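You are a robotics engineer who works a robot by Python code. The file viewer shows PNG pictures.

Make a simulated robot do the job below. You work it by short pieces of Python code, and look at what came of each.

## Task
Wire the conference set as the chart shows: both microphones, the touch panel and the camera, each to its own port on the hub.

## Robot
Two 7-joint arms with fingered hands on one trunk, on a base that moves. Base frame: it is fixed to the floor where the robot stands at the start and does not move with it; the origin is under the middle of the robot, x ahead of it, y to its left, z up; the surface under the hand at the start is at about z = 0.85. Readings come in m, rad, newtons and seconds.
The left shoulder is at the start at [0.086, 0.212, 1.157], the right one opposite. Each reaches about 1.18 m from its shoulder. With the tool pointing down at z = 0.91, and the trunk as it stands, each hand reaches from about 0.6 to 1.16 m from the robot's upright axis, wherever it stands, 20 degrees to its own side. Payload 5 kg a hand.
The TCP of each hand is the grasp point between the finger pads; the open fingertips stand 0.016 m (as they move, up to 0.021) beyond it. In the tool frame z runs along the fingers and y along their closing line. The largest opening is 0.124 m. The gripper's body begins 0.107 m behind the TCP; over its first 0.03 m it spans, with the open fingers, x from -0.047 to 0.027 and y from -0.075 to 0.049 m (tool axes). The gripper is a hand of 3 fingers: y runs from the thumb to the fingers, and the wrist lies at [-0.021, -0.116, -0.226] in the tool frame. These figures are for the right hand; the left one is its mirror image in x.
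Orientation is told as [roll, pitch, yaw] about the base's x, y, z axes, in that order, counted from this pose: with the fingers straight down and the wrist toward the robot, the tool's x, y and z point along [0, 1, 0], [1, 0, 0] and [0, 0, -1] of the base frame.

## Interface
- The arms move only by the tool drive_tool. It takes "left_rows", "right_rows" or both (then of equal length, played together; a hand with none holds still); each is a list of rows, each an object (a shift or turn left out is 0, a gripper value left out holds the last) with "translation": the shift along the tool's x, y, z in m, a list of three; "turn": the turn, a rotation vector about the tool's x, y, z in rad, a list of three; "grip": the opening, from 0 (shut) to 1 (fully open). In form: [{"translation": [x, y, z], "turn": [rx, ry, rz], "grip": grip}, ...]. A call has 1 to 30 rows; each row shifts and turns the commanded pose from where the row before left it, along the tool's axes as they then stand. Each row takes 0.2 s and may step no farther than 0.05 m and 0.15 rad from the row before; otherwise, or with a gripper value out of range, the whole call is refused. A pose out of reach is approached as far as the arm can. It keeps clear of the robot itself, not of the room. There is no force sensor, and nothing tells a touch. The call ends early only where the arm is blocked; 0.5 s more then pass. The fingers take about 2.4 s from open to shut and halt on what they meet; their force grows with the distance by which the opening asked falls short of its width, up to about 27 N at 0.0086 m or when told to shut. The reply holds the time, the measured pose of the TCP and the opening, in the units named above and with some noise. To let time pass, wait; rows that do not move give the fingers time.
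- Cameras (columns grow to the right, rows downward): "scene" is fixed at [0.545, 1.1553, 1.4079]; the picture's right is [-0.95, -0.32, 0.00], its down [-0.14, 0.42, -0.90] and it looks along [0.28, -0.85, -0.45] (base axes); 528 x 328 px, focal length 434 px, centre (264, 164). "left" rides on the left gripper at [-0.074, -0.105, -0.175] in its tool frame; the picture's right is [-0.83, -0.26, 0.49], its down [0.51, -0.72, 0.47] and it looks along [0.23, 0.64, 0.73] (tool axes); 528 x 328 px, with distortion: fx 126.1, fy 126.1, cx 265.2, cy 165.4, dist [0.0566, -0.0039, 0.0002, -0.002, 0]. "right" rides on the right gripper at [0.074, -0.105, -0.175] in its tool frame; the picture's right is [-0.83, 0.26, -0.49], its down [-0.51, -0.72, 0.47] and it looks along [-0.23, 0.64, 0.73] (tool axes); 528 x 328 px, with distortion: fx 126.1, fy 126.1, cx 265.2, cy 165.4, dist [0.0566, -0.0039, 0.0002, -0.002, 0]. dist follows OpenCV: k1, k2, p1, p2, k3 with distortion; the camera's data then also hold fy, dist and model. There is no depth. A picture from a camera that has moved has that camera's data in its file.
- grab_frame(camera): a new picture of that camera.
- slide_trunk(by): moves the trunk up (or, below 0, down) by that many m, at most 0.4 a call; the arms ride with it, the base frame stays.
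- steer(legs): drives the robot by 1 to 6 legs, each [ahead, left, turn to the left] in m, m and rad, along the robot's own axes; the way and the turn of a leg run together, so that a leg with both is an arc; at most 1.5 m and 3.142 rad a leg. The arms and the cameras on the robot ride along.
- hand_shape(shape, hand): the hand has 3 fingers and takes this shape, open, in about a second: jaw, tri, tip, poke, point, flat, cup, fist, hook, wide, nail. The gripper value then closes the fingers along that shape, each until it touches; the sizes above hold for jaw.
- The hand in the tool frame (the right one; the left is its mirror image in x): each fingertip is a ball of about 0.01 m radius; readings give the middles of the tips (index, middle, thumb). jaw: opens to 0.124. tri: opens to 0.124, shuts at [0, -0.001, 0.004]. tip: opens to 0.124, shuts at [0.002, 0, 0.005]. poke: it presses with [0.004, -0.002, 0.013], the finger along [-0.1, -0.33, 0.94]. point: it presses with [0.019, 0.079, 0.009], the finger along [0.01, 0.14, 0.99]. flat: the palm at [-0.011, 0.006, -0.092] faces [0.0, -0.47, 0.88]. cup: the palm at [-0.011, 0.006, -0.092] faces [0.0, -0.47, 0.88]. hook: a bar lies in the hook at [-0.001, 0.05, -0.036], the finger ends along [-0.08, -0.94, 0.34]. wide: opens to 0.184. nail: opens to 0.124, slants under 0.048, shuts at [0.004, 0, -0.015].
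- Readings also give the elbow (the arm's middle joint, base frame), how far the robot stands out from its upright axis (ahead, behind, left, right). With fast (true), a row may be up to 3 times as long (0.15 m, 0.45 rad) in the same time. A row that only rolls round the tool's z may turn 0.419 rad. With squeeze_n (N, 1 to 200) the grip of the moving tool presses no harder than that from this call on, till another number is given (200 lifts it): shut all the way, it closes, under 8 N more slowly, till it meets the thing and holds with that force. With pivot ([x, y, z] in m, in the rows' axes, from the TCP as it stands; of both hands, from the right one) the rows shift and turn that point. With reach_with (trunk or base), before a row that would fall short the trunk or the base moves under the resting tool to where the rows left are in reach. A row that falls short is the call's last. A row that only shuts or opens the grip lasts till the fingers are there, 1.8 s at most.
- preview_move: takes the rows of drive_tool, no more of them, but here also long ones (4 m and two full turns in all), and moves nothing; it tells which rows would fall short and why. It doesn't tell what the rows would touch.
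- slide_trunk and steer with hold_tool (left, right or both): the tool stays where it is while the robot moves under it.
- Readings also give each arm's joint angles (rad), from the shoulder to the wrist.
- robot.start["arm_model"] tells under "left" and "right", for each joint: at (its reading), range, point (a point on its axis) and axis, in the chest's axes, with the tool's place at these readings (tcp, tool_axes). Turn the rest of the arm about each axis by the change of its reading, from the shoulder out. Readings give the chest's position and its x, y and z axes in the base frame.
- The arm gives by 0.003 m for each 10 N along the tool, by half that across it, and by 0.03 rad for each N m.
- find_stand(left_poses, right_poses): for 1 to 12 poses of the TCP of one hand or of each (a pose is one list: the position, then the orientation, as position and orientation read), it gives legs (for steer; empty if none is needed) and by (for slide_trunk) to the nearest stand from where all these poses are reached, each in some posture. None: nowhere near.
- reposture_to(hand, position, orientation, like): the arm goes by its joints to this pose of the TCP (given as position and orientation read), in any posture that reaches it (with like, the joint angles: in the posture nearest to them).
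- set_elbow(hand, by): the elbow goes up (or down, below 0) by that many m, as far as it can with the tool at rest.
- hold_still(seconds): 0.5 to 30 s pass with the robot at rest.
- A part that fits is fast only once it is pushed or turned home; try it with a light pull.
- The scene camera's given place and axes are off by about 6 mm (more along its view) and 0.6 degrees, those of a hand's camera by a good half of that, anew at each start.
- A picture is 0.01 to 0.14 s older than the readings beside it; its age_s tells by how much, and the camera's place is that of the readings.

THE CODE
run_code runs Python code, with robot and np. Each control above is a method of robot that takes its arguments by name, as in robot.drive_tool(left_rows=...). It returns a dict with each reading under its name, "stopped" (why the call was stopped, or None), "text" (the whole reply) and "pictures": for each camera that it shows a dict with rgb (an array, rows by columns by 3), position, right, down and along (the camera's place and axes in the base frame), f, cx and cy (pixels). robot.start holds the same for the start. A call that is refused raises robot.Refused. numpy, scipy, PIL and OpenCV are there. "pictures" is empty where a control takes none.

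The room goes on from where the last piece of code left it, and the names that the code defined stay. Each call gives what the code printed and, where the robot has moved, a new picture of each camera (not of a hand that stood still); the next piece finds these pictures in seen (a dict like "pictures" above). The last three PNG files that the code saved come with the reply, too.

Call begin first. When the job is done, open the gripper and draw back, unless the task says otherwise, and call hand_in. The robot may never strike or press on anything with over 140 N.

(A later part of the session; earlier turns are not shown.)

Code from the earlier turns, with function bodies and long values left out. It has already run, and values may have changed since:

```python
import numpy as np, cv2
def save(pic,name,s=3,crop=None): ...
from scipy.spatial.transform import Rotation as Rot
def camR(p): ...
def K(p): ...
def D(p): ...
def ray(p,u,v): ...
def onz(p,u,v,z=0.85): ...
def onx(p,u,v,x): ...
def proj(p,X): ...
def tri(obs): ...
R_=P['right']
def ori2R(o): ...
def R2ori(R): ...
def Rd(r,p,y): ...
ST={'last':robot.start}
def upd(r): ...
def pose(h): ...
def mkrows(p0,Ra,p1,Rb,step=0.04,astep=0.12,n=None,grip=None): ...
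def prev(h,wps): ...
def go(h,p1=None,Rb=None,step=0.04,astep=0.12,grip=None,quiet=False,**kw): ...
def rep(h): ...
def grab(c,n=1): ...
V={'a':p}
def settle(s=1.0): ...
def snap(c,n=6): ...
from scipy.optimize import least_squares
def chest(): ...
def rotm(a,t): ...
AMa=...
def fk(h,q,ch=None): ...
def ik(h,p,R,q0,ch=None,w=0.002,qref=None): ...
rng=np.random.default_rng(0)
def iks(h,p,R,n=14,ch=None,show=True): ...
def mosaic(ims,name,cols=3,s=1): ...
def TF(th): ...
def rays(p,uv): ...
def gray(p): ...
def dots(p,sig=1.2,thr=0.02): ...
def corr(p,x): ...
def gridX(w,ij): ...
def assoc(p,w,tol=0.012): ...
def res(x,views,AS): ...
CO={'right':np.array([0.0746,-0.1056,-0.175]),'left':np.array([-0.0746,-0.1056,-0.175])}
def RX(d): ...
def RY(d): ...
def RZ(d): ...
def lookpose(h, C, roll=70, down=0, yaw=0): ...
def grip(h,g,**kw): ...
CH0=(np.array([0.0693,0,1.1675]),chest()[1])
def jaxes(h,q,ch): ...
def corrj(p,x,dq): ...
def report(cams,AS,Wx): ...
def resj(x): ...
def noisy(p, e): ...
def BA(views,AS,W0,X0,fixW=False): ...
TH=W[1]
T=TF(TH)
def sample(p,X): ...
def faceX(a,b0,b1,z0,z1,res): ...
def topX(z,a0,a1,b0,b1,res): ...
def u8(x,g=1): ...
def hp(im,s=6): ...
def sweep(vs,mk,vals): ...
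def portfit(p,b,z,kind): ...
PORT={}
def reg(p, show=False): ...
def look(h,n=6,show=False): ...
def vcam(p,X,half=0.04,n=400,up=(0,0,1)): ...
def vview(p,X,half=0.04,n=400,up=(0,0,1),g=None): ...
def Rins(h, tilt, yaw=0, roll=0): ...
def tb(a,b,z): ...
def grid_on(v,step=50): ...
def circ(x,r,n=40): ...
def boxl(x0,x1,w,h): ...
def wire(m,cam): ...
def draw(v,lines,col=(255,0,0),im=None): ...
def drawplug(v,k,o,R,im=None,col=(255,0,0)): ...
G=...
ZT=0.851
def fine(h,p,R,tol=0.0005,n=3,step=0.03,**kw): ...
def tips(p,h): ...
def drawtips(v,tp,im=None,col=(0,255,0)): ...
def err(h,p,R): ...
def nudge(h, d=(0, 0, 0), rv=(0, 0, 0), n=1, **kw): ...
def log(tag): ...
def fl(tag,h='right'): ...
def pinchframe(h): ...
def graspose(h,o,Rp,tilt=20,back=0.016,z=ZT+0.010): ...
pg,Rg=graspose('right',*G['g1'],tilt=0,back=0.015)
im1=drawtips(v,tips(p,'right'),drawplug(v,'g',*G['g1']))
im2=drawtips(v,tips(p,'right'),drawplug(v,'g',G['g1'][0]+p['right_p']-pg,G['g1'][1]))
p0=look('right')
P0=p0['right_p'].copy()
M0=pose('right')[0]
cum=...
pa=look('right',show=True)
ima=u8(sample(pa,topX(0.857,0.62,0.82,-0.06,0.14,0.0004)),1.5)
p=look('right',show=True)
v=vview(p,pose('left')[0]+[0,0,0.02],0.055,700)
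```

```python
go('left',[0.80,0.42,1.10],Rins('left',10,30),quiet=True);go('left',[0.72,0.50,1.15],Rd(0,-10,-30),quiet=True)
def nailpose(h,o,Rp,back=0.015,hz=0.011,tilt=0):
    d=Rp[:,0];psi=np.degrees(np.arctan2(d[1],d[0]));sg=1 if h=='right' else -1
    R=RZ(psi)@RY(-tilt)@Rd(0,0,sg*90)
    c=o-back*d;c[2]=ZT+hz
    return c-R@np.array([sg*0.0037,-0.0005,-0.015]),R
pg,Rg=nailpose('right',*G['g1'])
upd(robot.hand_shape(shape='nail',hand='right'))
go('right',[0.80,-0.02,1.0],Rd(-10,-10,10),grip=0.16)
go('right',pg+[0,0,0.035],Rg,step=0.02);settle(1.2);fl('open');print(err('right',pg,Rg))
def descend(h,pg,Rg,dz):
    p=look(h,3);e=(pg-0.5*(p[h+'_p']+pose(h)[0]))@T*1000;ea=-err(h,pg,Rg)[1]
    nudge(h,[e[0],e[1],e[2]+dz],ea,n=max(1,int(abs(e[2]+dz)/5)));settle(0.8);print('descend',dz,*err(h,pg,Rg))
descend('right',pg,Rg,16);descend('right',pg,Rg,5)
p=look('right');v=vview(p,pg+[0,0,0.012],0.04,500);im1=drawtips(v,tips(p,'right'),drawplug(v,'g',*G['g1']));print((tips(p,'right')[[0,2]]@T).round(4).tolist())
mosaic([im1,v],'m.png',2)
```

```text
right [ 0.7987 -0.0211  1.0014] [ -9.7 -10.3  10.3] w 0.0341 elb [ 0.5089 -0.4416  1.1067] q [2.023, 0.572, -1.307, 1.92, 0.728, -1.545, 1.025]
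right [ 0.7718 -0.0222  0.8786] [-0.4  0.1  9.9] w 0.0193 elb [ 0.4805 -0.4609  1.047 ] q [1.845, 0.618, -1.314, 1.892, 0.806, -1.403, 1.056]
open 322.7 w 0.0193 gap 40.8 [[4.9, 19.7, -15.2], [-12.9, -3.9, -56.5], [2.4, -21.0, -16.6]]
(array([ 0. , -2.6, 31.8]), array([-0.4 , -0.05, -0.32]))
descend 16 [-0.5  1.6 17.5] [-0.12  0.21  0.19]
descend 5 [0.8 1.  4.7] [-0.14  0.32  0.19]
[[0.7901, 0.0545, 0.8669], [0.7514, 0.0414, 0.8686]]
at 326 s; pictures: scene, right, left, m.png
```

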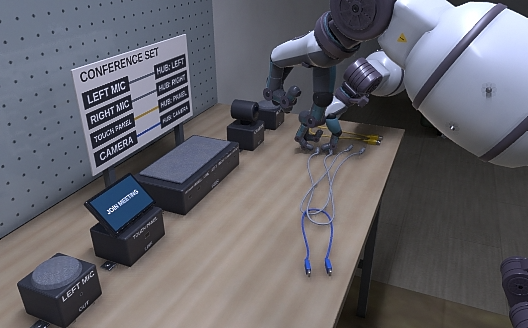

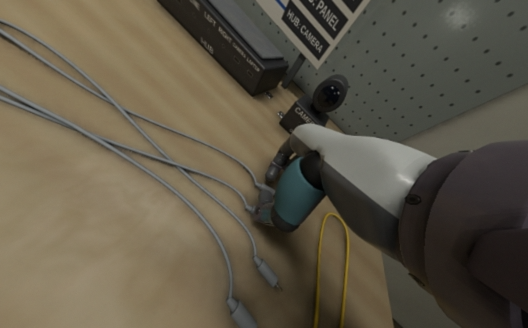

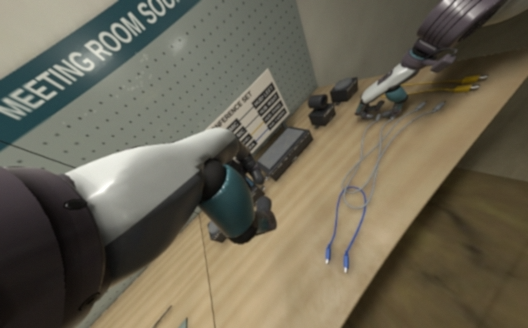

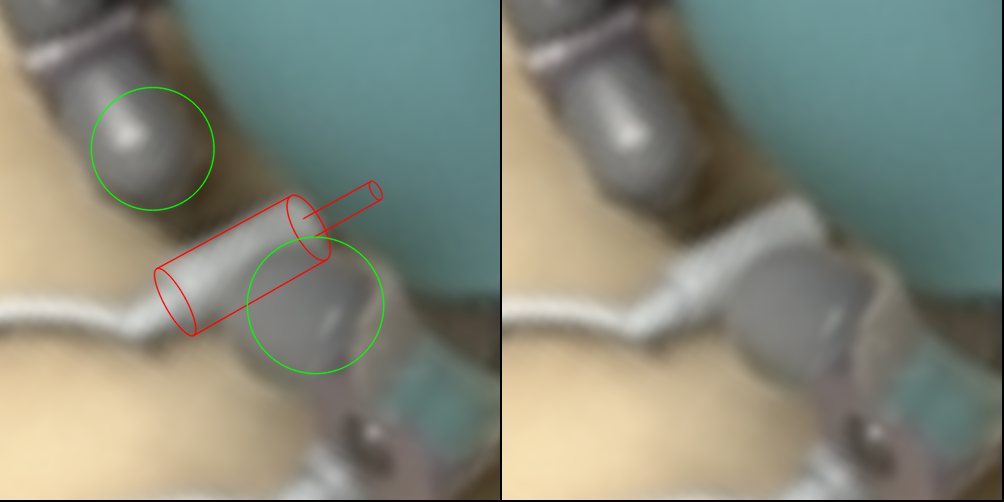

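```python
nudge('right',[-0.3,-0.8,-4]);settle(0.6);print(err('right',pg,Rg)[0]);fl('a')
nudge('right',[0,0,-2.5]);settle(0.6);print(err('right',pg,Rg)[0]);fl('b')
grip('right',0.0,squeeze_n=5);fl('shut');settle(1.0);fl('shut');print(err('right',pg,Rg))
p=look('right');v1=vview(p,pg+[0,0,0.012],0.04,500);print((tips(p,'right')[[0,2]]@T).round(4).tolist())
nudge('right',[0,0,32],n=4);settle(0.6);fl('up');print(err('right',pg,Rg))
p=look('right');v2=vview(p,p['right_p']+[0,0,0.012],0.04,500)
mosaic([v1,v2],'m.png',2)
```

```text
[2.2 0.4 2.1]
a 327.4 w 0.0196 gap 40.8 [[4.9, 19.7, -15.2], [-12.9, -3.9, -56.5], [2.4, -21.0, -16.6]]
[2.3 1.6 2. ]
b 328.6 w 0.0201 gap 39.4 [[4.9, 19.7, -15.2], [-12.9, -3.9, -56.5], [2.6, -19.6, -17.7]]
shut 330.1 w 0.0042 gap 27.0 [[6.3, 11.3, -14.2], [-13.1, -5.0, -63.5], [3.1, -15.4, -16.0]]
shut 331.1 w 0.0041 gap 27.0 [[6.3, 11.3, -14.2], [-12.9, -3.8, -67.8], [3.1, -15.4, -16.0]]
(array([1.1, 0.5, 0.8]), array([0.1 , 0.09, 0.13]))
[[0.7811, 0.0539, 0.8618], [0.7561, 0.0439, 0.8636]]
up 332.9 w 0.0036 gap 27.0 [[6.3, 11.3, -14.2], [-12.9, -3.8, -67.8], [3.1, -15.4, -16.0]]
(array([ 0.9, -0.6, 30.9]), array([ 0.07, -0.04,  0.13]))
at 333 s; pictures: scene, right, m.png
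```

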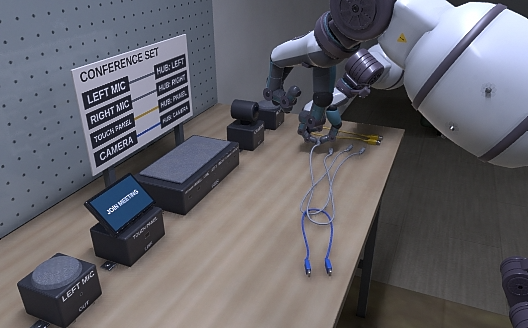

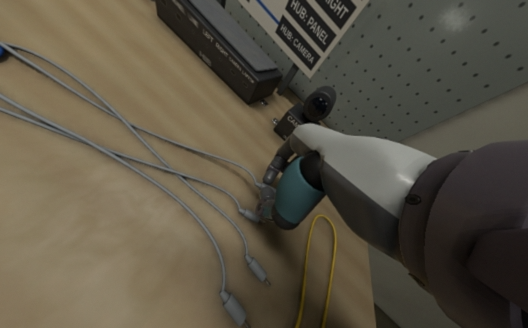

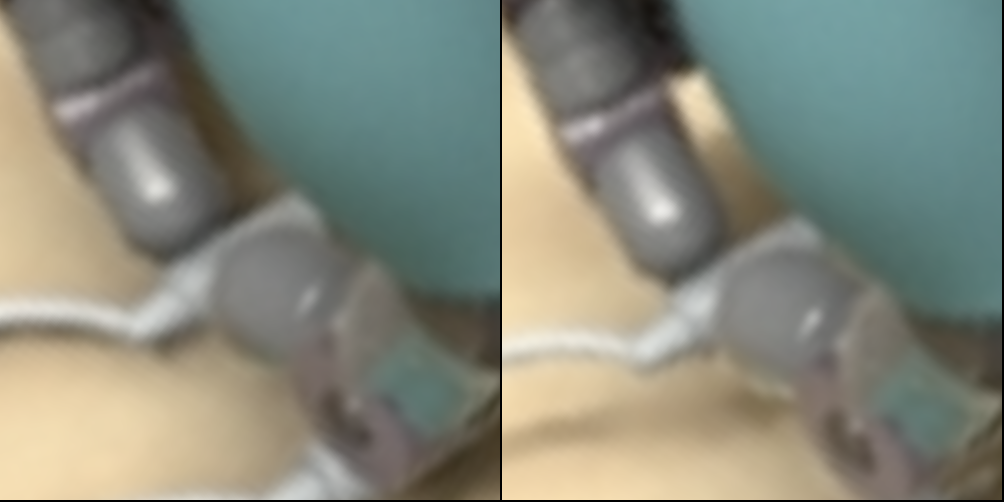

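```python
vs=[]
for n in (10,18,27):
    grip('right',0.0,squeeze_n=n);settle(1.5);fl(n)
    p=look('right');vs.append(vview(p,p['right_p']+[0,0,0.012],0.035,450))
mosaic(vs,'m.png',3)
```

```text
10 335.1 w 0.0041 gap 27.0 [[6.3, 11.3, -14.2], [-13.5, -3.1, -71.5], [3.1, -15.4, -16.0]]
18 337.2 w 0.0018 gap 24.9 [[7.5, 10.7, -13.0], [-13.5, -3.1, -71.5], [4.6, -13.9, -15.8]]
27 339.2 w 0.0001 gap 23.3 [[6.4, 10.4, -12.9], [-13.5, -3.1, -71.5], [2.5, -12.1, -17.3]]
at 339 s; pictures: scene, right, m.png
```

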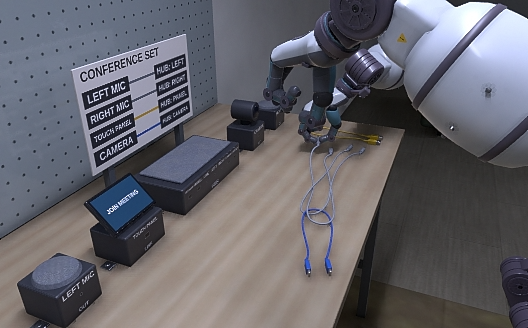

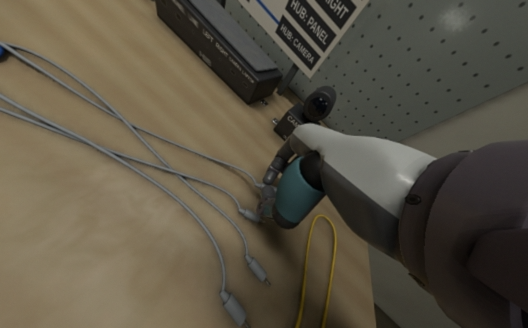

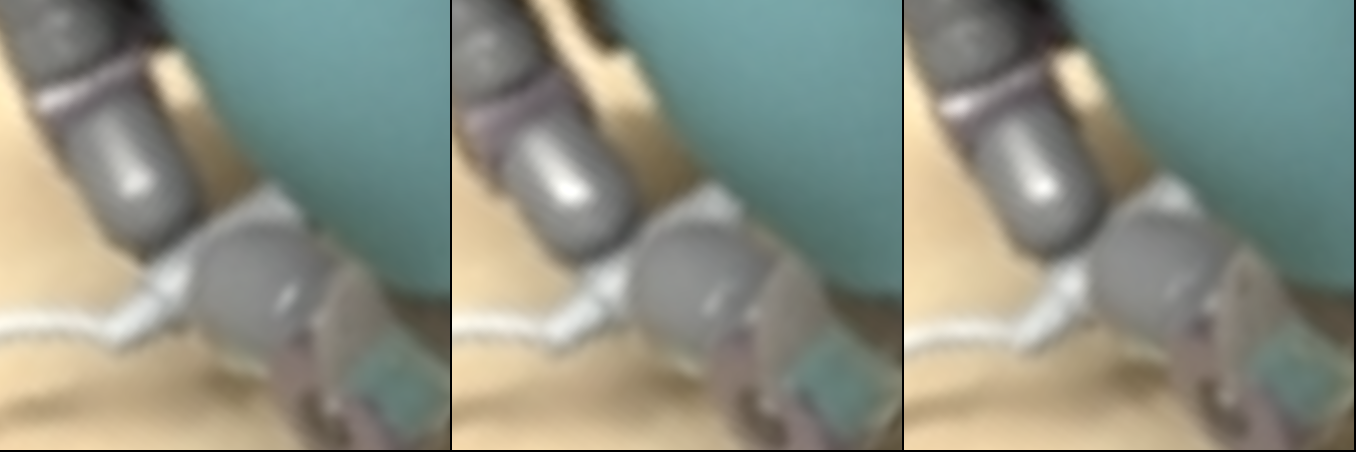

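```python
grip('right',0.0,squeeze_n=15);settle(0.5);fl(15)
prev('right',[(tb(0.80,0.0,0.92),Rins('right',0,-50)),(tb(0.875,-0.107,0.90),Rins('right',0,0)),(tb(0.935,-0.107,0.88),Rins('right',0,0))])
go('right',tb(0.80,0.0,0.92),Rins('right',0,-50),step=0.02,astep=0.08);fl('m')
go('right',tb(0.875,-0.107,0.90),Rins('right',0,0),step=0.02,astep=0.08);settle(1);fl('m')
for C,ro,dn,yw in [([0.80,0.04,0.96],30,0,0),([0.80,0.04,0.96],45,0,20),([0.78,0.03,0.96],30,0,10)]:
    p,R=lookpose('left',C,ro,dn,yw);c=dict(position=T@np.array(C),right=R@[-0.83,-0.26,0.49],down=R@[0.51,-0.72,0.47],along=R@[0.23,0.64,0.73],f=126.1,cx=265,cy=165)
    print(p@T,proj(c,[tb(0.875,-0.107,0.91),tb(0.95,-0.107,0.889)]))
```

```text
15 340.4 w 0.0002 gap 16.2 [[6.8, 5.1, -15.7], [-13.5, -3.1, -71.5], [2.7, -10.4, -18.1]]
every row is in reach
right fingertips at the last pose, as now bent (base frame): [[0.917, -0.179, 0.897], [0.936, -0.189, 0.952], [0.92, -0.195, 0.899]]
right [ 0.7986 -0.0657  0.9203] [ 0.3 -0.2 35. ] w 0.0002 elb [ 0.4575 -0.5059  1.0702] q [1.885, 0.724, -1.253, 1.791, 1.148, -1.157, 0.447]
m 342.1 w 0.0002 gap 14.7 [[6.8, 5.1, -15.7], [-13.5, -3.1, -71.5], [3.0, -9.0, -17.3]]
right [ 0.8648 -0.1819  0.9007] [ 0.1 -0.1 85.2] w 0.0002 elb [ 0.4748 -0.4784  1.064 ] q [1.868, 0.654, -1.14, 1.22, 1.817, -1.377, -1.0]
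m 345.8 w 0.0002 gap 14.7 [[6.8, 5.1, -15.7], [-13.5, -3.1, -71.5], [3.0, -9.0, -17.3]]
[1.0033 0.1151 0.9791] [[ 673.7574 -177.3813]
 [ 455.7264   46.5768]]
[0.9679 0.173  0.9979] [[-934.9411 2133.5558]
 [ 588.687  -254.1783]]
[0.9672 0.1393 0.9791] [[ 746.5122 -248.8704]
 [ 481.4147   17.1085]]
at 346 s; pictures: scene, right
```

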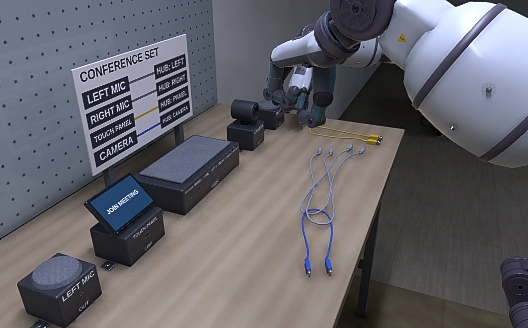

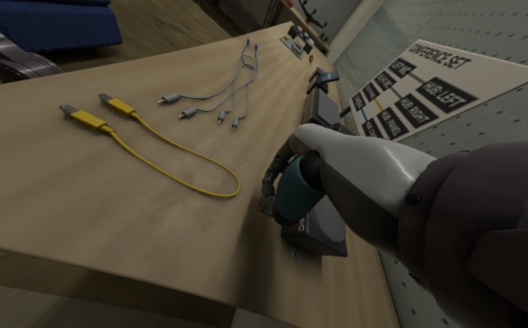

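```python
grip('right',0.16,squeeze_n=200)
go('right',tb(0.80,-0.12,1.0),Rins('right',0,-40),quiet=True)
def chest_at(x,y,th,dz=0):
    Rz=RZ(np.degrees(th));return np.array([x,y,0])+Rz@np.array([0.0693+0.0038,0,1.1675+dz]),Rz@CH0[1]
def track(h,q,path,ch):
    out=[]
    for p,R in path:
        for k in range(2): q,e=ik(h,p,R,q,ch,w=0.001)
        m=AMa[h];out.append((e,np.min(np.minimum(q-m['rg'][:,0],m['rg'][:,1]-q)),q,fk(h,q,ch)[2][3]))
    return out
def best(h,p,R,ch,q0):
    m=AMa[h];mid=m['rg'].mean(1);hw=(m['rg'][:,1]-m['rg'][:,0])/2
    def f(q):
        a,b,pts=fk(h,q,ch);return np.r_[(a-p)*100,30*Rot.from_matrix(b@R.T).as_rotvec(),0.3*((q-mid)/hw)**6,3*max(0,1.0-pts[3][2])]
    s=least_squares(f,np.array(q0),max_nfev=80);q=s.x
    return np.linalg.norm(s.fun[:6])/100,np.min(np.minimum(q-m['rg'][:,0],m['rg'][:,1]-q)),q,fk(h,q,ch)[2][3]
Ridx={'left':T@Rd(0,0,90),'right':T@Rd(0,0,-90)}
pt=tb(0.93,0.0,0.88)
for ba in (0.0,0.12,0.2):
    for db in (-0.2,-0.45,-0.65):
        for th in (0,25):
            B=tb(ba,db,0);ch=chest_at(B[0],B[1],TH+np.radians(th))
            e,mg,q,el=best('left',pt,Ridx['left'],ch,[2.3,0.5,-1.8,1.3,1.4,-1.6,2.6])
            print(ba,db,th,'e %.3f mg %.2f'%(e,mg),q.round(2),(el@T).round(2))
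```

```text
0.0 -0.2 0 e 0.000 mg 0.31 [ 2.31  0.3  -2.07  1.06  1.45 -1.7   2.28] [0.55 0.12 1.22]
0.0 -0.2 25 e 0.005 mg -0.10 [ 2.09 -0.5  -1.77  0.2   1.11 -1.66  1.83] [ 0.47 -0.03  1.13]
0.0 -0.45 0 e 0.000 mg 0.38 [ 2.25  0.63 -1.94  1.06  1.21 -1.63  2.01] [0.49 0.02 1.19]
0.0 -0.45 25 e 0.001 mg 0.18 [ 2.08 -0.22 -1.58  0.21  0.91 -1.52  1.6 ] [ 0.47 -0.15  1.13]
0.0 -0.65 0 e 0.000 mg 0.51 [ 2.13  0.74 -1.71  0.76  1.03 -1.5   1.65] [ 0.47 -0.14  1.15]
0.0 -0.65 25 e 0.034 mg 0.12 [ 2.11 -0.04 -2.01  0.16  1.35 -1.28  1.44] [ 0.45 -0.27  1.13]
0.12 -0.2 0 e 0.000 mg 0.29 [ 2.43  0.46 -2.12  1.54  1.5  -1.71  2.56] [0.64 0.2  1.27]
0.12 -0.2 25 e 0.000 mg 0.27 [ 2.34 -0.13 -2.01  1.15  1.49 -1.69  2.35] [0.57 0.14 1.24]
0.12 -0.45 0 e 0.000 mg 0.31 [ 2.36  0.86 -2.02  1.54  1.22 -1.7   2.23] [0.54 0.1  1.22]
0.12 -0.45 25 e 0.000 mg 0.40 [ 2.29  0.22 -1.97  1.18  1.29 -1.61  2.1 ] [0.51 0.04 1.21]
0.12 -0.65 0 e 0.000 mg 0.41 [ 2.23  1.05 -1.83  1.32  1.04 -1.59  1.87] [ 0.48 -0.04  1.17]
0.12 -0.65 25 e 0.000 mg 0.49 [ 2.17  0.36 -1.8   0.93  1.09 -1.52  1.75] [ 0.47 -0.1   1.17]
0.2 -0.2 0 e 0.000 mg 0.28 [ 2.48  0.54 -2.14  1.79  1.52 -1.73  2.72] [0.7  0.23 1.28]
0.2 -0.2 25 e 0.000 mg 0.34 [ 2.43 -0.03 -2.05  1.46  1.56 -1.67  2.54] [0.63 0.18 1.28]
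0.2 -0.45 0 e 0.000 mg 0.26 [ 2.42  1.   -2.05  1.79  1.2  -1.75  2.34] [0.57 0.15 1.22]
0.2 -0.45 25 e 0.000 mg 0.37 [ 2.36  0.36 -2.01  1.49  1.3  -1.63  2.25] [0.54 0.1  1.24]
0.2 -0.65 0 e 0.000 mg 0.36 [ 2.26  1.22 -1.84  1.58  1.01 -1.65  1.94] [ 0.49 -0.    1.17]
0.2 -0.65 25 e 0.000 mg 0.45 [ 2.24  0.56 -1.87  1.28  1.11 -1.56  1.9 ] [ 0.48 -0.04  1.19]
at 349 s; pictures: scene, right
```

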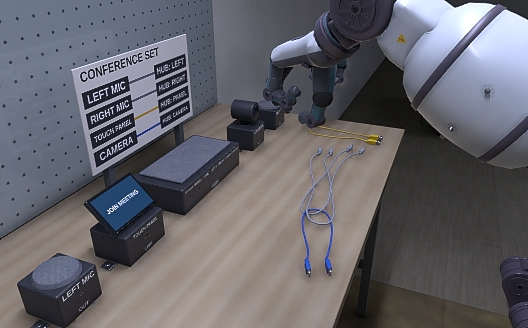

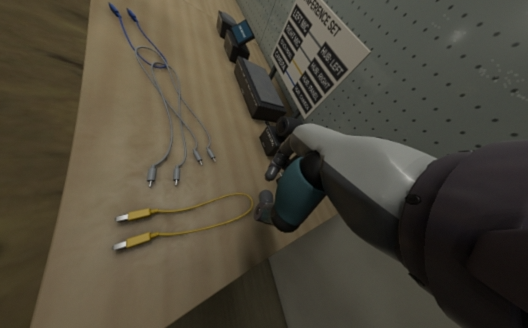

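```python
go('right',[0.72,-0.28,1.10],Rd(-10,-20,10),quiet=True)
def base():
    x,y,th=ST['last']['robot x, y, heading'];return np.r_[(np.array([x,y,0])@T)[:2],np.degrees(th-TH)]
def drive(a,b,deg=0,**kw):
    x,y,th=ST['last']['robot x, y, heading'];legs=[];dth=TH+np.radians(deg)-th
    if abs(dth)>0.02: legs.append([0,0,float(dth)]);th+=dth
    d=RZ(-np.degrees(th))@(tb(a,b,0)-[x,y,0]);legs.append([float(d[0]),float(d[1]),0])
    r=upd(robot.steer(legs=legs,**kw));settle(1.0);print('base',base(),ST['last']['chest position'])
drive(0.03,-0.33)
rep('left');rep('right')
go('left',tb(0.80,0.10,1.12),T@Rd(0,-25,0),quiet=True);settle(1)
pl=look('left',show=True);pr=look('right',show=True)
```

```text
base [ 0.0316 -0.3298 -0.2778] [0.0745, -0.3383, 1.1693]
left [0.764  0.1    1.1509] [  0.1  -9.6 -35.4] w 0.0227 elb [0.2785 0.3184 1.1407] q [1.813, 1.351, -0.757, 1.686, 1.723, -1.274, -0.206]
right [ 0.6967 -0.6746  1.0971] [ -9.9 -20.2   5.1] w 0.0191 elb [ 0.2373 -1.0007  1.1421] q [1.983, 1.196, -1.112, 2.238, 0.864, -1.3, 0.84]
left dots 159 [-0.79 -0.03  0.3 ] [0.04 0.06 0.07]
right dots 64 [-0.1  -0.04 -0.4 ] [-0.15  0.08 -0.01]
at 359 s; pictures: scene, right, left
```

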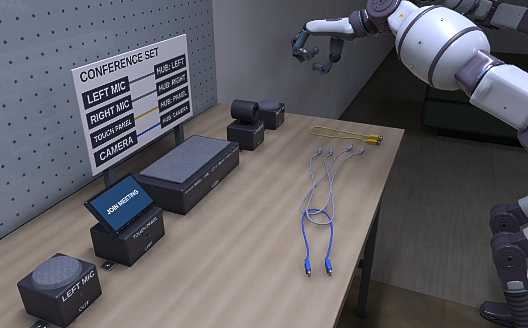

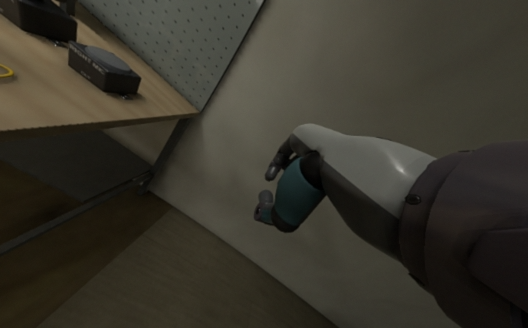

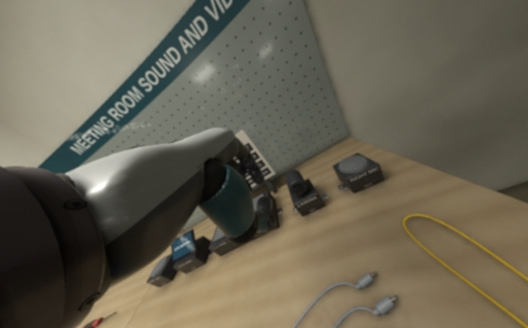

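```python
BOX=[((0.55,-0.215,0.80),(1.3,3.0,0.851)),((0.95,0.208,0.85),(1.10,0.497,0.933)),((0.945,0.028,0.85),(1.05,0.118,1.01)),((0.95,-0.153,0.85),(1.04,-0.061,0.937)),((0.95,0.767,0.85),(1.04,0.859,0.937)),((0.95,0.565,0.85),(1.05,0.70,0.93)),((0.965,0.565,0.93),(1.05,0.70,0.99)),((1.125,0.135,0.85),(1.16,0.57,1.2)),((1.27,-3,0),(1.5,3,3))]
def seg(a,b,r0,r1,n): return [(*(np.array(a)*(1-t)+np.array(b)*t),r0*(1-t)+r1*t) for t in np.linspace(0,1,n)]
HS=np.array(seg((-0.018,-0.09,-0.19),(-0.005,0.0,-0.105),0.042,0.042,5)+seg((-0.003,0.025,-0.09),(-0.003,0.028,-0.035),0.028,0.028,3)+seg((0,-0.05,-0.11),(0,-0.035,-0.025),0.025,0.02,4)+[(0,0,-0.003,0.022)]+seg((0.0,-0.095,-0.195),(0.05,-0.11,-0.19),0.018,0.018,3)+[(0.08,-0.113,-0.185,0.024)])
def handsph(h,p,R):
    c=HS[:,:3]*[1 if h=='right' else -1,1,1];return np.c_[c@R.T+p,HS[:,3]]
def armsph(h,q,ch):
    pts=fk(h,q,ch)[2];w,e,s=pts[5],pts[3],pts[1]
    o=[(*w,0.055),(*pts[6],0.048)]+[(*(w+(e-w)*t),r) for t,r in ((0.18,0.055),(0.36,0.085),(0.5,0.085),(0.72,0.06),(1,0.075))]+[(*(e+(s-e)*t),0.07) for t in (0.25,0.5)]
    return np.array(o)
def envclear(Sx):
    c=Sx[:,:3]@T;return min((np.linalg.norm(np.maximum(0,np.maximum(np.array(lo)-c,c-np.array(hi))),axis=1)-Sx[:,3]).min() for lo,hi in BOX)
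def sphclear(A,B): return (np.linalg.norm(A[:,None,:3]-B[None,:,:3],axis=2)-A[:,None,3]-B[None,:,3]).min()
def body(h):
    p,R=pose(h);return np.r_[handsph(h,p,R),armsph(h,ST['last'][h+'_joint angles'],chest())]
CAMR={'right':np.array([[-0.83,0.26,-0.49],[-0.51,-0.72,0.47],[-0.23,0.64,0.73]]).T,'left':np.array([[-0.83,-0.26,0.49],[0.51,-0.72,0.47],[0.23,0.64,0.73]]).T}
for h in CAMR: u,_,vt=np.linalg.svd(CAMR[h]);CAMR[h]=u@vt
def obspose(h,X,az,el,d,uv,roll):
    # camera seen from X: az degrees to the right of the port normal (toward the robot), el above
    az,el=np.radians([az,el]);w=T@np.array([-np.cos(az)*np.cos(el),-np.sin(az)*np.cos(el),np.sin(el)]);C=X+d*w
    x=cv2.undistortPointsIter(np.array([[uv]],float),K(R_),D(R_),None,None,(3,50,1e-9))[0,0];r=np.r_[x,1];r/=np.linalg.norm(r)
    def fr(z,up): x=np.cross(z,up);x/=np.linalg.norm(x);return np.stack([x,np.cross(z,x),z],1)
    Rc=fr(-w,[0,0,1])@RZ(roll)@fr(r,[0,-1,0]).T;R=Rc@CAMR[h].T
    return C-R@CO[h],R,np.degrees(np.arccos(r[2]))
def obssearch(h,X,other,azr,elr,dr=(0.12,0.26),n=1500,mc=0.025,top=3,ch=None,rr=(-100,60)):
    ch=ch or chest();c=[]
    for i in range(n):
        az,el,d=rng.uniform(*azr),rng.uniform(*elr),rng.uniform(*dr);u,v=rng.uniform(55,190),rng.uniform(45,283);ro=rng.uniform(*rr)
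        if h=='left': u=530-u;ro=-ro
        p,R,off=obspose(h,X,az,el,d,(u,v),ro);Sx=handsph(h,p,R);cl=min(envclear(Sx),sphclear(Sx,other))
        if cl>mc: c.append((d*np.cos(np.radians(off))**1.2/126*1000,cl,az,el,d,u,v,ro,p,R))
    c.sort(key=lambda x:x[0]);out=[]
    for k in c[:40]:
        e,mg,q,el=best(h,k[8],k[9],ch,[2.0,0.6,-1.5,1.7,0.3,-1.2,0.8])
        if e>0.002 or mg<0.15: continue
        A=armsph(h,q,ch);cl=min(envclear(A),sphclear(A,other))
        if cl<mc: continue
        out.append((k[8],k[9],q));print('mm/px %.2f cl %.3f %.3f az %.0f el %.0f d %.2f uv %.0f %.0f roll %.0f'%(k[0],k[1],cl,*k[2:8]),(k[8]@T).round(3),np.degrees(R2ori(T.T@k[9])).round(),q.round(2))
        if len(out)>=top: break
    return out
def insbody(port,h='left',ch=None):
    ch=ch or chest();p=T@(PORT[port]+[-0.033,0,-0.01]);e,mg,q,el=best(h,p,Ridx[h],ch,[2.3,0.5,-1.8,1.3,1.4,-1.6,2.3]);print('ins',e,mg,q.round(2),el@T)
    return np.r_[handsph(h,p,Ridx[h]),armsph(h,q,ch)]
OB=insbody('RMIC');X=T@PORT['RMIC']
for azr,elr in [((20,33),(32,45)),((70,85),(5,25)),((35,55),(-3,8))]:
    print(azr,elr);obssearch('right',X,OB,azr,elr)
ims=[]
for C,ro,dn in [([0.68,0.03,1.0],70,30),([0.72,0.13,1.02],50,30)]:
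    go('left',*lookpose('left',C,ro,dn),step=0.03,quiet=True);settle();p=look('left',show=True);V['l%d'%len(ims)]=p
    v=vview(p,G['g1'][0],0.045,500);ims.append(drawplug(v,'g',*G['g1']))
ims.append(u8(sample(V['l0'],topX(0.857,0.67,0.82,-0.03,0.12,0.0003)),1.3))
mosaic(ims,'m.png',3)
```

```text
ins 1.483548105592436e-05 0.3083304229273871 [ 2.35  0.41 -2.08  1.27  1.45 -1.7   2.37] [0.566  0.0403 1.2378]
(20, 33) (32, 45)
mm/px 0.66 cl 0.033 0.043 az 28 el 32 d 0.17 uv 55 160 roll -3 [ 0.977 -0.298  0.885] [  6. -33. -23.] [ 1.78  0.29 -1.4   1.51 -0.   -1.51  1.59]
mm/px 0.67 cl 0.044 0.055 az 21 el 33 d 0.18 uv 78 273 roll 8 [ 0.972 -0.283  0.903] [ 39. -37. -53.] [ 1.78  0.26 -1.52  1.52 -0.21 -1.64  2.17]
mm/px 0.68 cl 0.027 0.037 az 26 el 35 d 0.17 uv 57 144 roll 11 [ 0.934 -0.299  0.851] [  8. -20. -32.] [ 2.09  0.27 -1.8   1.53  0.55 -1.54  1.99]
(70, 85) (5, 25)
mm/px 0.51 cl 0.028 0.059 az 81 el 8 d 0.13 uv 58 164 roll -24 [ 1.129 -0.142  0.92 ] [ 16. -64.  31.] [ 1.81  0.01 -1.43  0.52  0.75  0.5   0.66]
mm/px 0.56 cl 0.026 0.070 az 84 el 15 d 0.14 uv 64 183 roll -30 [ 1.121 -0.128  0.947] [  2. -66.  50.] [ 1.86 -0.02 -1.44  0.44  0.51  0.61  0.84]
mm/px 0.63 cl 0.025 0.078 az 76 el 15 d 0.15 uv 76 206 roll -14 [ 1.115 -0.166  0.914] [ 32. -57.  15.] [ 1.79  0.14 -1.4   0.76  0.96  0.32  0.57]
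(35, 55) (-3, 8)
mm/px 0.55 cl 0.026 0.055 az 40 el 7 d 0.15 uv 69 65 roll -40 [ 1.041 -0.281  0.939] [-35. -57.  27.] [ 1.78  0.31 -1.5   1.41 -0.53 -1.13  1.42]
mm/px 0.56 cl 0.030 0.047 az 52 el 7 d 0.13 uv 122 45 roll -36 [ 1.085 -0.249  0.894] [-29. -44.  34.] [ 1.78  0.27 -1.41  1.24 -0.27 -0.76  1.2 ]
mm/px 0.57 cl 0.037 0.062 az 44 el 6 d 0.16 uv 66 49 roll 6 [ 1.009 -0.28   0.787] [ 14. -27. -12.] [ 1.78  0.35 -1.54  1.38  0.1  -1.03  1.72]
left dots 44 [0.25 0.1  0.94] [-0.02  0.   -0.04]
left dots 137 [-0.67 -0.08  0.53] [-0.09 -0.02  0.07]
at 365 s; pictures: scene, left, m.png
```

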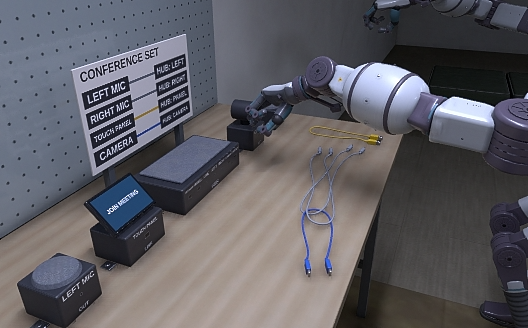

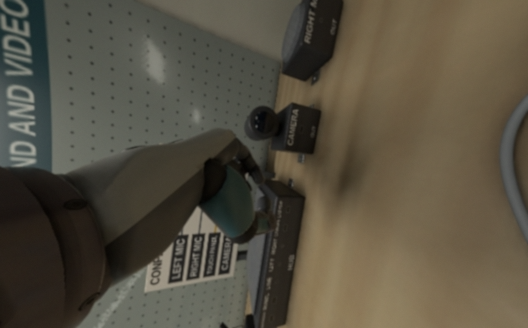

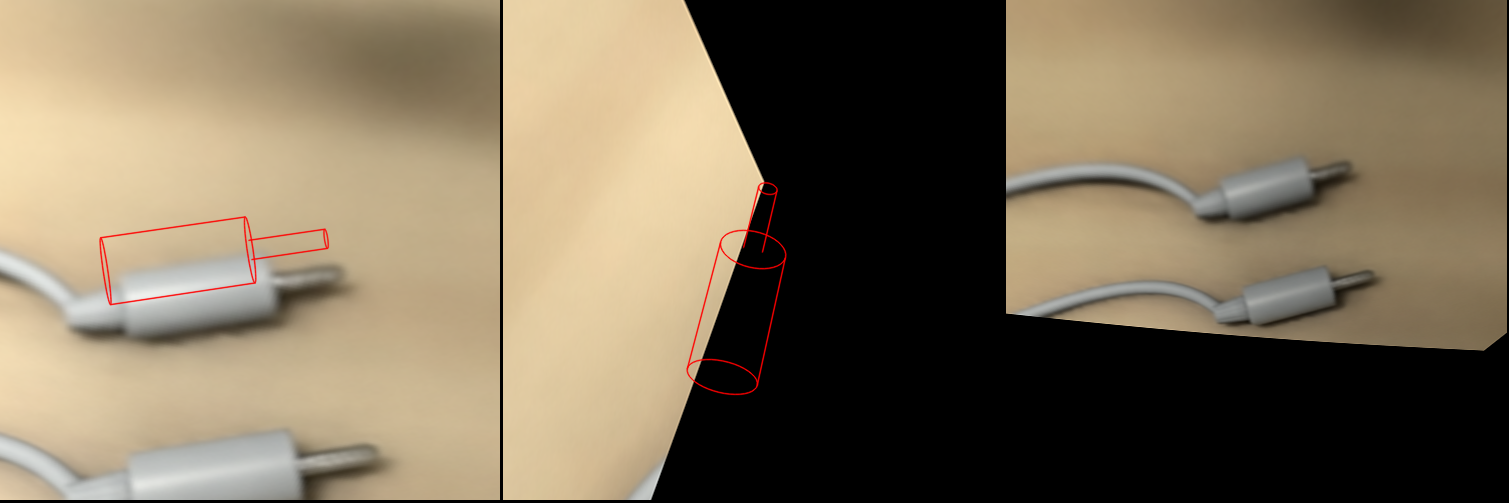

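```python
def setplug(a,b,hd,z=0.857,roll=0): return (tb(a,b,z),T@RZ(hd)@RX(roll))
G['g1']=setplug(0.7669,0.0291,-75.3);G['g2']=setplug(0.7339,0.0225,-75)
def gpose(h,pl,shape,back=0.015,hz=0.011,idx=True,tilt=0):
    o,Rp=pl;d=Rp[:,0];psi=np.degrees(np.arctan2(d[1],d[0]));sg=1 if h=='right' else -1
    R=RZ(psi)@RY(-tilt)@Rd(0,0,(-sg if idx else sg)*90)
    c=o-back*d;c[2]=ZT+hz
    if shape=='nail': c0=np.array([sg*0.0042,-0.0005,-0.015])
    else: c0,F=pinchframe(h);R=R@F.T
    return c-R@c0,R
def shape(h,s,g=None):
    upd(robot.hand_shape(shape=s,hand=h))
    if g is not None: grip(h,g);settle(0.6);fl(s,h)
pg,Rg=gpose('left',G['g1'],'tip',back=0.014,hz=0.013)
go('left',tb(0.78,0.05,1.0),T@Rd(0,-10,5),quiet=True);shape('left','tip',0.125)
go('left',pg+[0,0,0.03],Rg,step=0.02);settle(1)
descend('left',pg,Rg,12);descend('left',pg,Rg,0)
p=look('left');im1=drawtips(vview(p,pg,0.04,450),tips(p,'left'),drawplug(vview(p,pg,0.04,450),'g',*G['g1']))
nudge('left',[32,6,0],n=8);settle(0.6);print(err('left',pg,Rg));grip('left',0.2)
nudge('left',[0,0,40],n=4);settle(0.8)
p=look('left');im2=u8(sample(p,topX(0.857,0.70,0.85,-0.03,0.12,0.0003)),1.3)
mosaic([im1,im2],'m.png',2)
```

```text
tip 370.8 w 0.0154 gap 34.5 [[-1.9, 16.9, 6.0], [12.7, -5.2, -57.6], [0.3, -17.4, 3.6]]
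left [ 0.7642 -0.0203  0.8946] [-0.5 -3.  13.9] w 0.0154 elb [0.3271 0.2873 1.0609] q [1.559, 1.196, -0.977, 2.056, 0.787, -1.388, 1.138]
descend 12 [-0.6  0.1 12.3] [ 0.21  0.32 -0.09]
descend 0 [ 0.1  0.4 -0. ] [ 0.03 -0.05  0.19]
(array([31.7,  6.1,  1.2]), array([-0.04, -0.01,  0.13]))
at 382 s; pictures: scene, left, m.png
```

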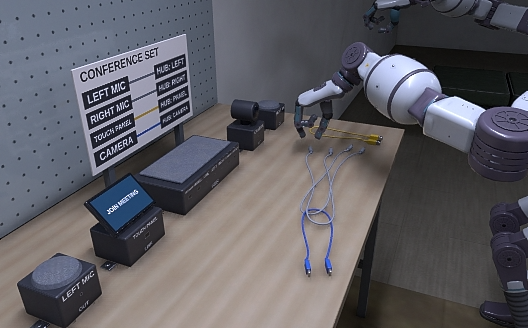

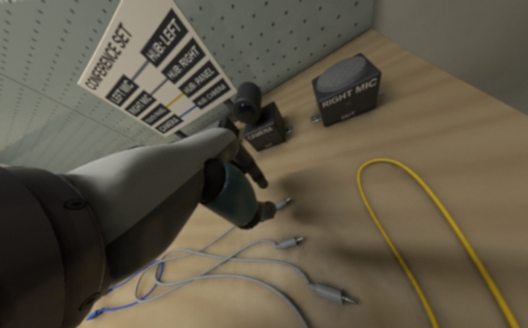

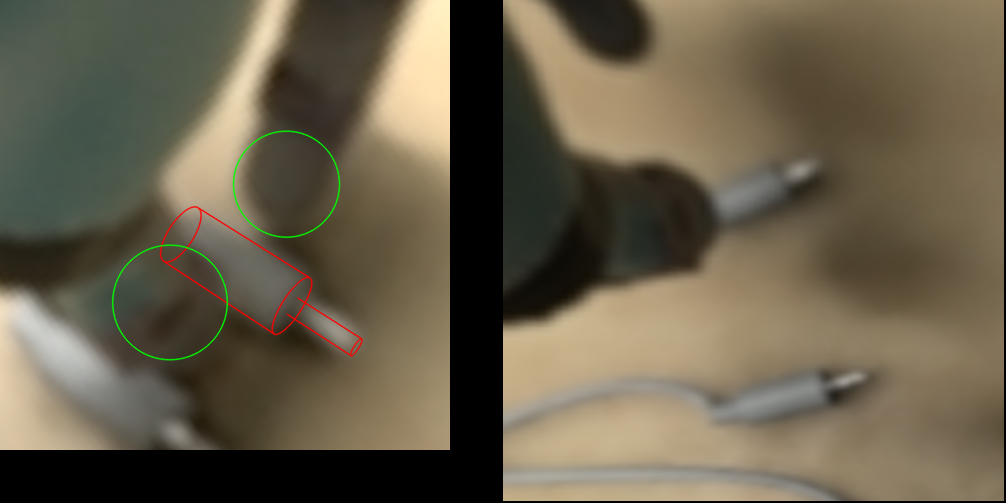

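```python
def pathcheck(h,wps,other=None,n=8):
    p0,Ra=pose(h);q=np.array(ST['last'][h+'_joint angles']);ch=chest();o=body('left' if h=='right' else 'right') if other is None else other;res=[]
    for p1,Rb in wps:
        rv=Rot.from_matrix(Ra.T@Rb).as_rotvec();w=[9,9,9,0]
        for t in np.linspace(0,1,n+1)[1:]:
            p=p0+(np.array(p1)-p0)*t;R=Ra@Rot.from_rotvec(rv*t).as_matrix();q,e=ik(h,p,R,q,ch,w=0.003)
            Hs=handsph(h,p,R);A=armsph(h,q,ch)
            w=[min(w[0],envclear(Hs)),min(w[1],envclear(A)),min(w[2],sphclear(np.r_[Hs,A],o)),max(w[3],e)]
        res.append(w);p0,Ra=np.array(p1),Rb
    print('path hand/arm/other/err',np.round(res,3).tolist());return np.array(res)
def safego(h,wps,mc=0.012,step=0.035,**kw):
    c=pathcheck(h,wps)
    if c[:,:3].min()<mc or c[:,3].max()>0.004: print('NOT MOVED');return False
    for p,R in wps:
        r=go(h,p,R,step=step,quiet=True,**kw)
        if r.get('stopped'): return False
    settle(1.0);rep(h);return True
shape('right','tip',0.05)
X=tb(0.797,0.03,0.86)
o=obssearch('right',X,body('left'),(45,80),(20,40),dr=(0.14,0.24),mc=0.04,rr=(-70,20))
safego('right',[(o[0][0]+[-0.03,-0.05,0.1],o[0][1]),o[0][:2]])
p=look('right',show=True);V['r']=p
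mosaic([u8(sample(p,topX(0.857,0.70,0.85,-0.03,0.12,0.0003)),1.6),vview(p,X,0.06,500)],'m.png',2)
```

```text
tip 386.3 w 0.0045 gap 26.7 [[3.2, 12.8, 6.3], [-12.5, -4.6, -56.2], [-0.3, -13.6, 4.4]]
mm/px 0.64 cl 0.043 0.051 az 45 el 30 d 0.17 uv 70 275 roll -38 [ 0.906 -0.046  0.979] [ -4. -68.  31.] [ 1.8   0.2  -1.57  1.55 -0.72 -0.92  1.84]
mm/px 0.72 cl 0.046 0.071 az 58 el 22 d 0.18 uv 64 151 roll -62 [ 0.901 -0.043  1.007] [-65. -52.  89.] [ 1.79  0.24 -1.5   1.58 -0.79 -0.67  1.33]
mm/px 0.73 cl 0.040 0.062 az 49 el 28 d 0.17 uv 105 263 roll -48 [ 0.894 -0.005  0.992] [-28. -67.  67.] [ 1.8   0.2  -1.52  1.5  -0.9  -0.62  1.88]
path hand/arm/other/err [[0.136, 0.152, 0.046, 0.0], [0.043, 0.049, 0.047, 0.0]]
right [ 0.8983 -0.1174  0.9788] [ -4.3 -68.   26.8] w 0.0045 elb [ 0.4703 -0.6243  0.8991] q [1.545, 0.152, -1.243, 1.546, -0.799, -0.73, 1.573]
right dots 46 [ 0.34 -0.62 -0.29] [-0.09  0.03  0.  ]
at 393 s; pictures: scene, right, m.png
```

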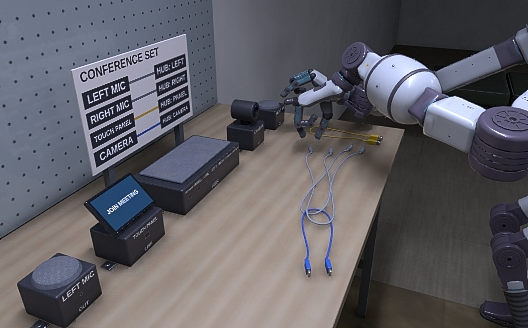

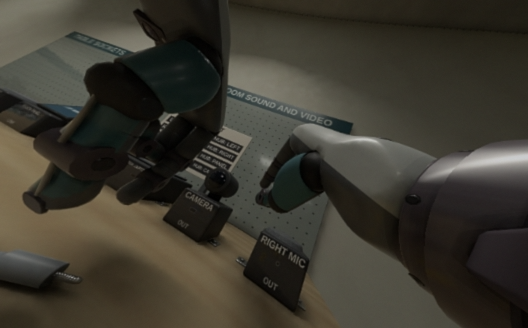

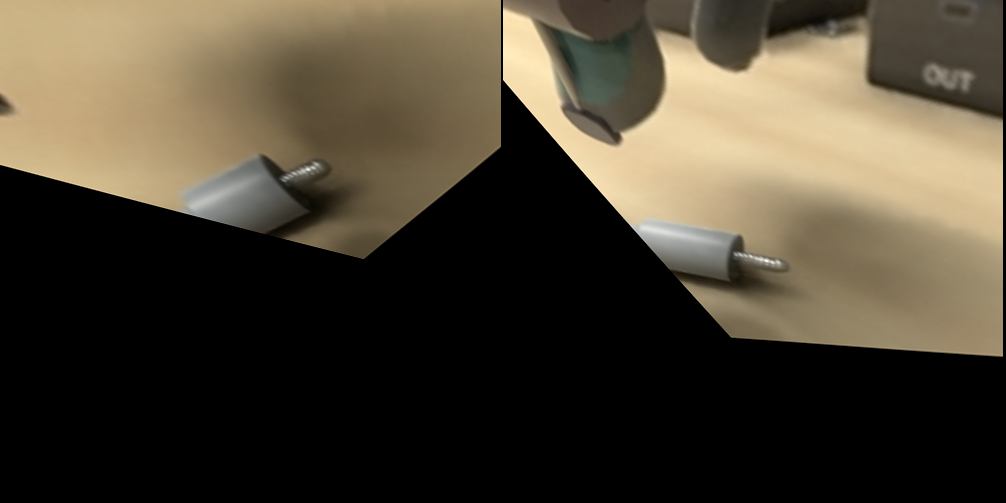

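```python
BOX[0]=((0.55,-0.24,0.80),(1.3,3.0,0.851))
G['g1']=setplug(0.7952,0.035,-68.5)
def clr():
    a,b=body('left'),body('right');print('clear env L %.3f/%.3f R %.3f/%.3f  LR %.3f'%(envclear(a[:len(HS)]),envclear(a[len(HS):]),envclear(b[:len(HS)]),envclear(b[len(HS):]),sphclear(a,b)))
clr()
go('right',tb(0.88,-0.33,1.03),T@Rd(0,-50,10),quiet=True);upd(robot.set_elbow(hand='right',by=0.15));rep('right');clr()
def pick(h,pl,k,back=0.015,idx=True,op=0.16,sq=5,press=1.5,lift=32):
    pg,Rg=gpose(h,pl,'nail',back,idx=idx)
    descend(h,pg,Rg,18);descend(h,pg,Rg,5)
    p=look(h);v=vview(p,pg+[0,0,0.012],0.04,450);im1=drawtips(v,tips(p,h),drawplug(v,k,*pl))
    e=(pg-0.5*(p[h+'_p']+pose(h)[0]))@T*1000
    nudge(h,[e[0]*0.7,e[1]*0.7,e[2]-press],n=2);settle(0.6);print('down',err(h,pg,Rg)[0]);fl('down',h)
    grip(h,0.0,squeeze_n=sq);settle(1.0);fl('shut',h);print(err(h,pg,Rg)[0])
    p=look(h);v1=vview(p,pg+[0,0,0.012],0.04,450)
    nudge(h,[0,0,lift],n=int(np.ceil(lift/8)));settle(0.6);fl('up',h)
    p=look(h);v2=vview(p,p[h+'_p']+[0,0,0.012],0.04,450);V['held']=p
    mosaic([im1,v1,v2],'m.png',3)
nudge('left',[0,0,10]);shape('left','nail',0.16)
pg,Rg=gpose('left',G['g1'],'nail');go('left',pg+[0,0,0.04],Rg,step=0.02);settle(1)
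pick('left',G['g1'],'g',back=0.016)
```

```text
clear env L 0.040/0.166 R 0.044/0.036  LR 0.065
right [ 0.8502 -0.4036  1.0281] [  0.3 -50.5   5. ] w 0.0045 elb [ 0.4376 -0.8565  1.1146] q [2.032, 0.677, -1.618, 2.021, -0.103, -1.169, 1.627]
clear env L 0.040/0.167 R 0.173/0.223  LR 0.186
nail 401.5 w 0.0191 gap 41.6 [[-4.9, 20.4, -14.8], [12.7, -5.2, -57.6], [-3.8, -21.1, -17.1]]
left [ 0.7925 -0.0102  0.8871] [-0.4  0.  16.8] w 0.0191 elb [0.3514 0.2745 1.058 ] q [1.583, 1.141, -0.991, 1.95, 0.813, -1.415, 1.117]
descend 18 [-0.9 -0.3 18.2] [0.18 0.01 0.11]
descend 5 [ 0.5 -1.3  3.3] [0.18 0.01 0.11]
down [ 1.  -0.5 -2. ]
down 408.2 w 0.0193 gap 41.6 [[-4.9, 20.4, -14.8], [12.7, -5.2, -57.6], [-3.8, -21.1, -17.1]]
shut 410.3 w 0.0067 gap 27.2 [[-5.9, 12.9, -14.9], [12.6, -3.2, -68.5], [-3.4, -14.1, -16.4]]
[ 1.  -0.6 -2.2]
up 412.1 w 0.0067 gap 27.2 [[-5.9, 12.9, -14.9], [12.6, -3.2, -68.5], [-3.4, -14.1, -16.4]]
at 412 s; pictures: scene, right, left, m.png
```

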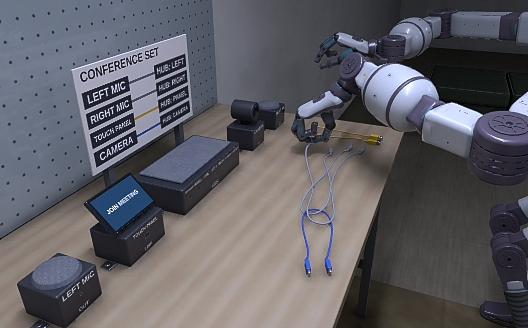

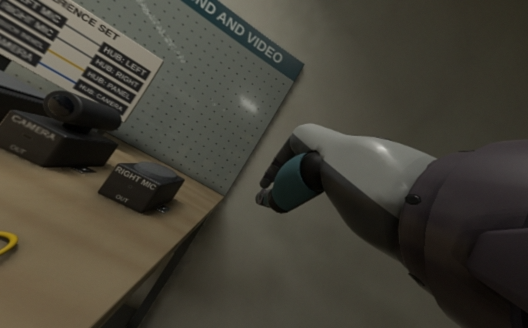

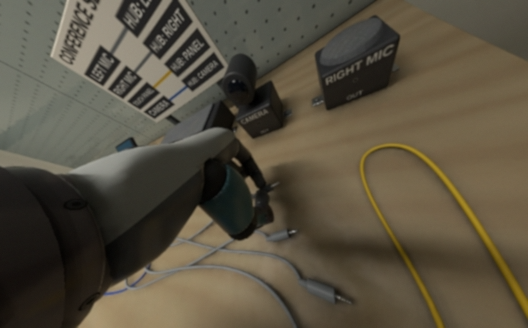

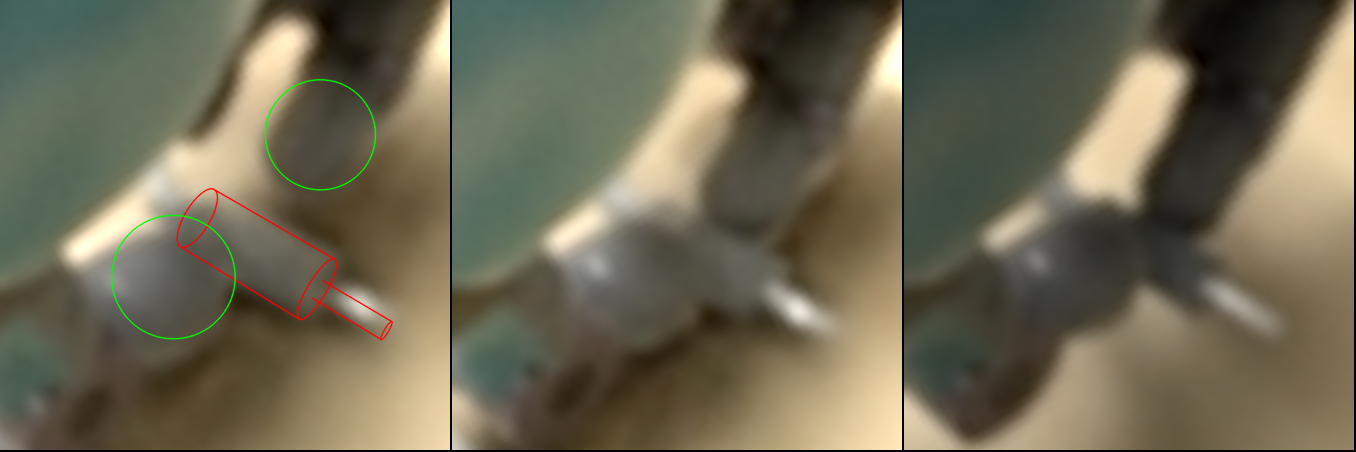

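```python
wp=[(tb(0.84,-0.02,0.91),T@Rd(0,0,55)),(tb(0.895,-0.107,0.885),Ridx['left'])]
prev('left',wp+[(tb(0.935,-0.107,0.879),Ridx['left'])]);pathcheck('left',wp)
for p,R in wp: go('left',p,R,step=0.015,astep=0.07);fl('m','left')
settle(1);clr()
p=look('left',show=True);V['held2']=p
mosaic([vview(p,p['left_p']+T@[0.015,0,0.012],0.04,450)],'m.png',1)
```

```text
every row is in reach
left fingertips at the last pose, as now bent (base frame): [[0.929, -0.173, 0.894], [0.909, -0.188, 0.947], [0.924, -0.2, 0.896]]
path hand/arm/other/err [[0.012, 0.127, 0.13, 0.0], [0.015, 0.107, 0.037, 0.0]]
left [ 0.8375 -0.0902  0.9105] [-0.1  0.5 50.4] w 0.0066 elb [0.4687 0.1605 1.0215] q [1.705, 0.798, -1.021, 1.768, 0.646, -1.934, 1.602]
m 414.4 w 0.0066 gap 27.4 [[-5.9, 12.9, -14.9], [12.6, -3.2, -68.5], [-1.6, -14.1, -17.2]]
left [ 0.8794 -0.1806  0.8826] [ 0.1 -0.2 84.8] w 0.0066 elb [0.5578 0.0389 1.1232] q [2.059, 0.524, -1.55, 1.372, 1.049, -2.012, 2.318]
m 416.7 w 0.0066 gap 27.2 [[-6.0, 12.7, -15.1], [12.6, -3.2, -68.5], [-1.6, -14.1, -17.2]]
clear env L 0.013/0.107 R 0.174/0.223  LR 0.037
left dots 1 [0. 0. 0.] [0. 0. 0.]
at 418 s; pictures: scene, left, m.png
```

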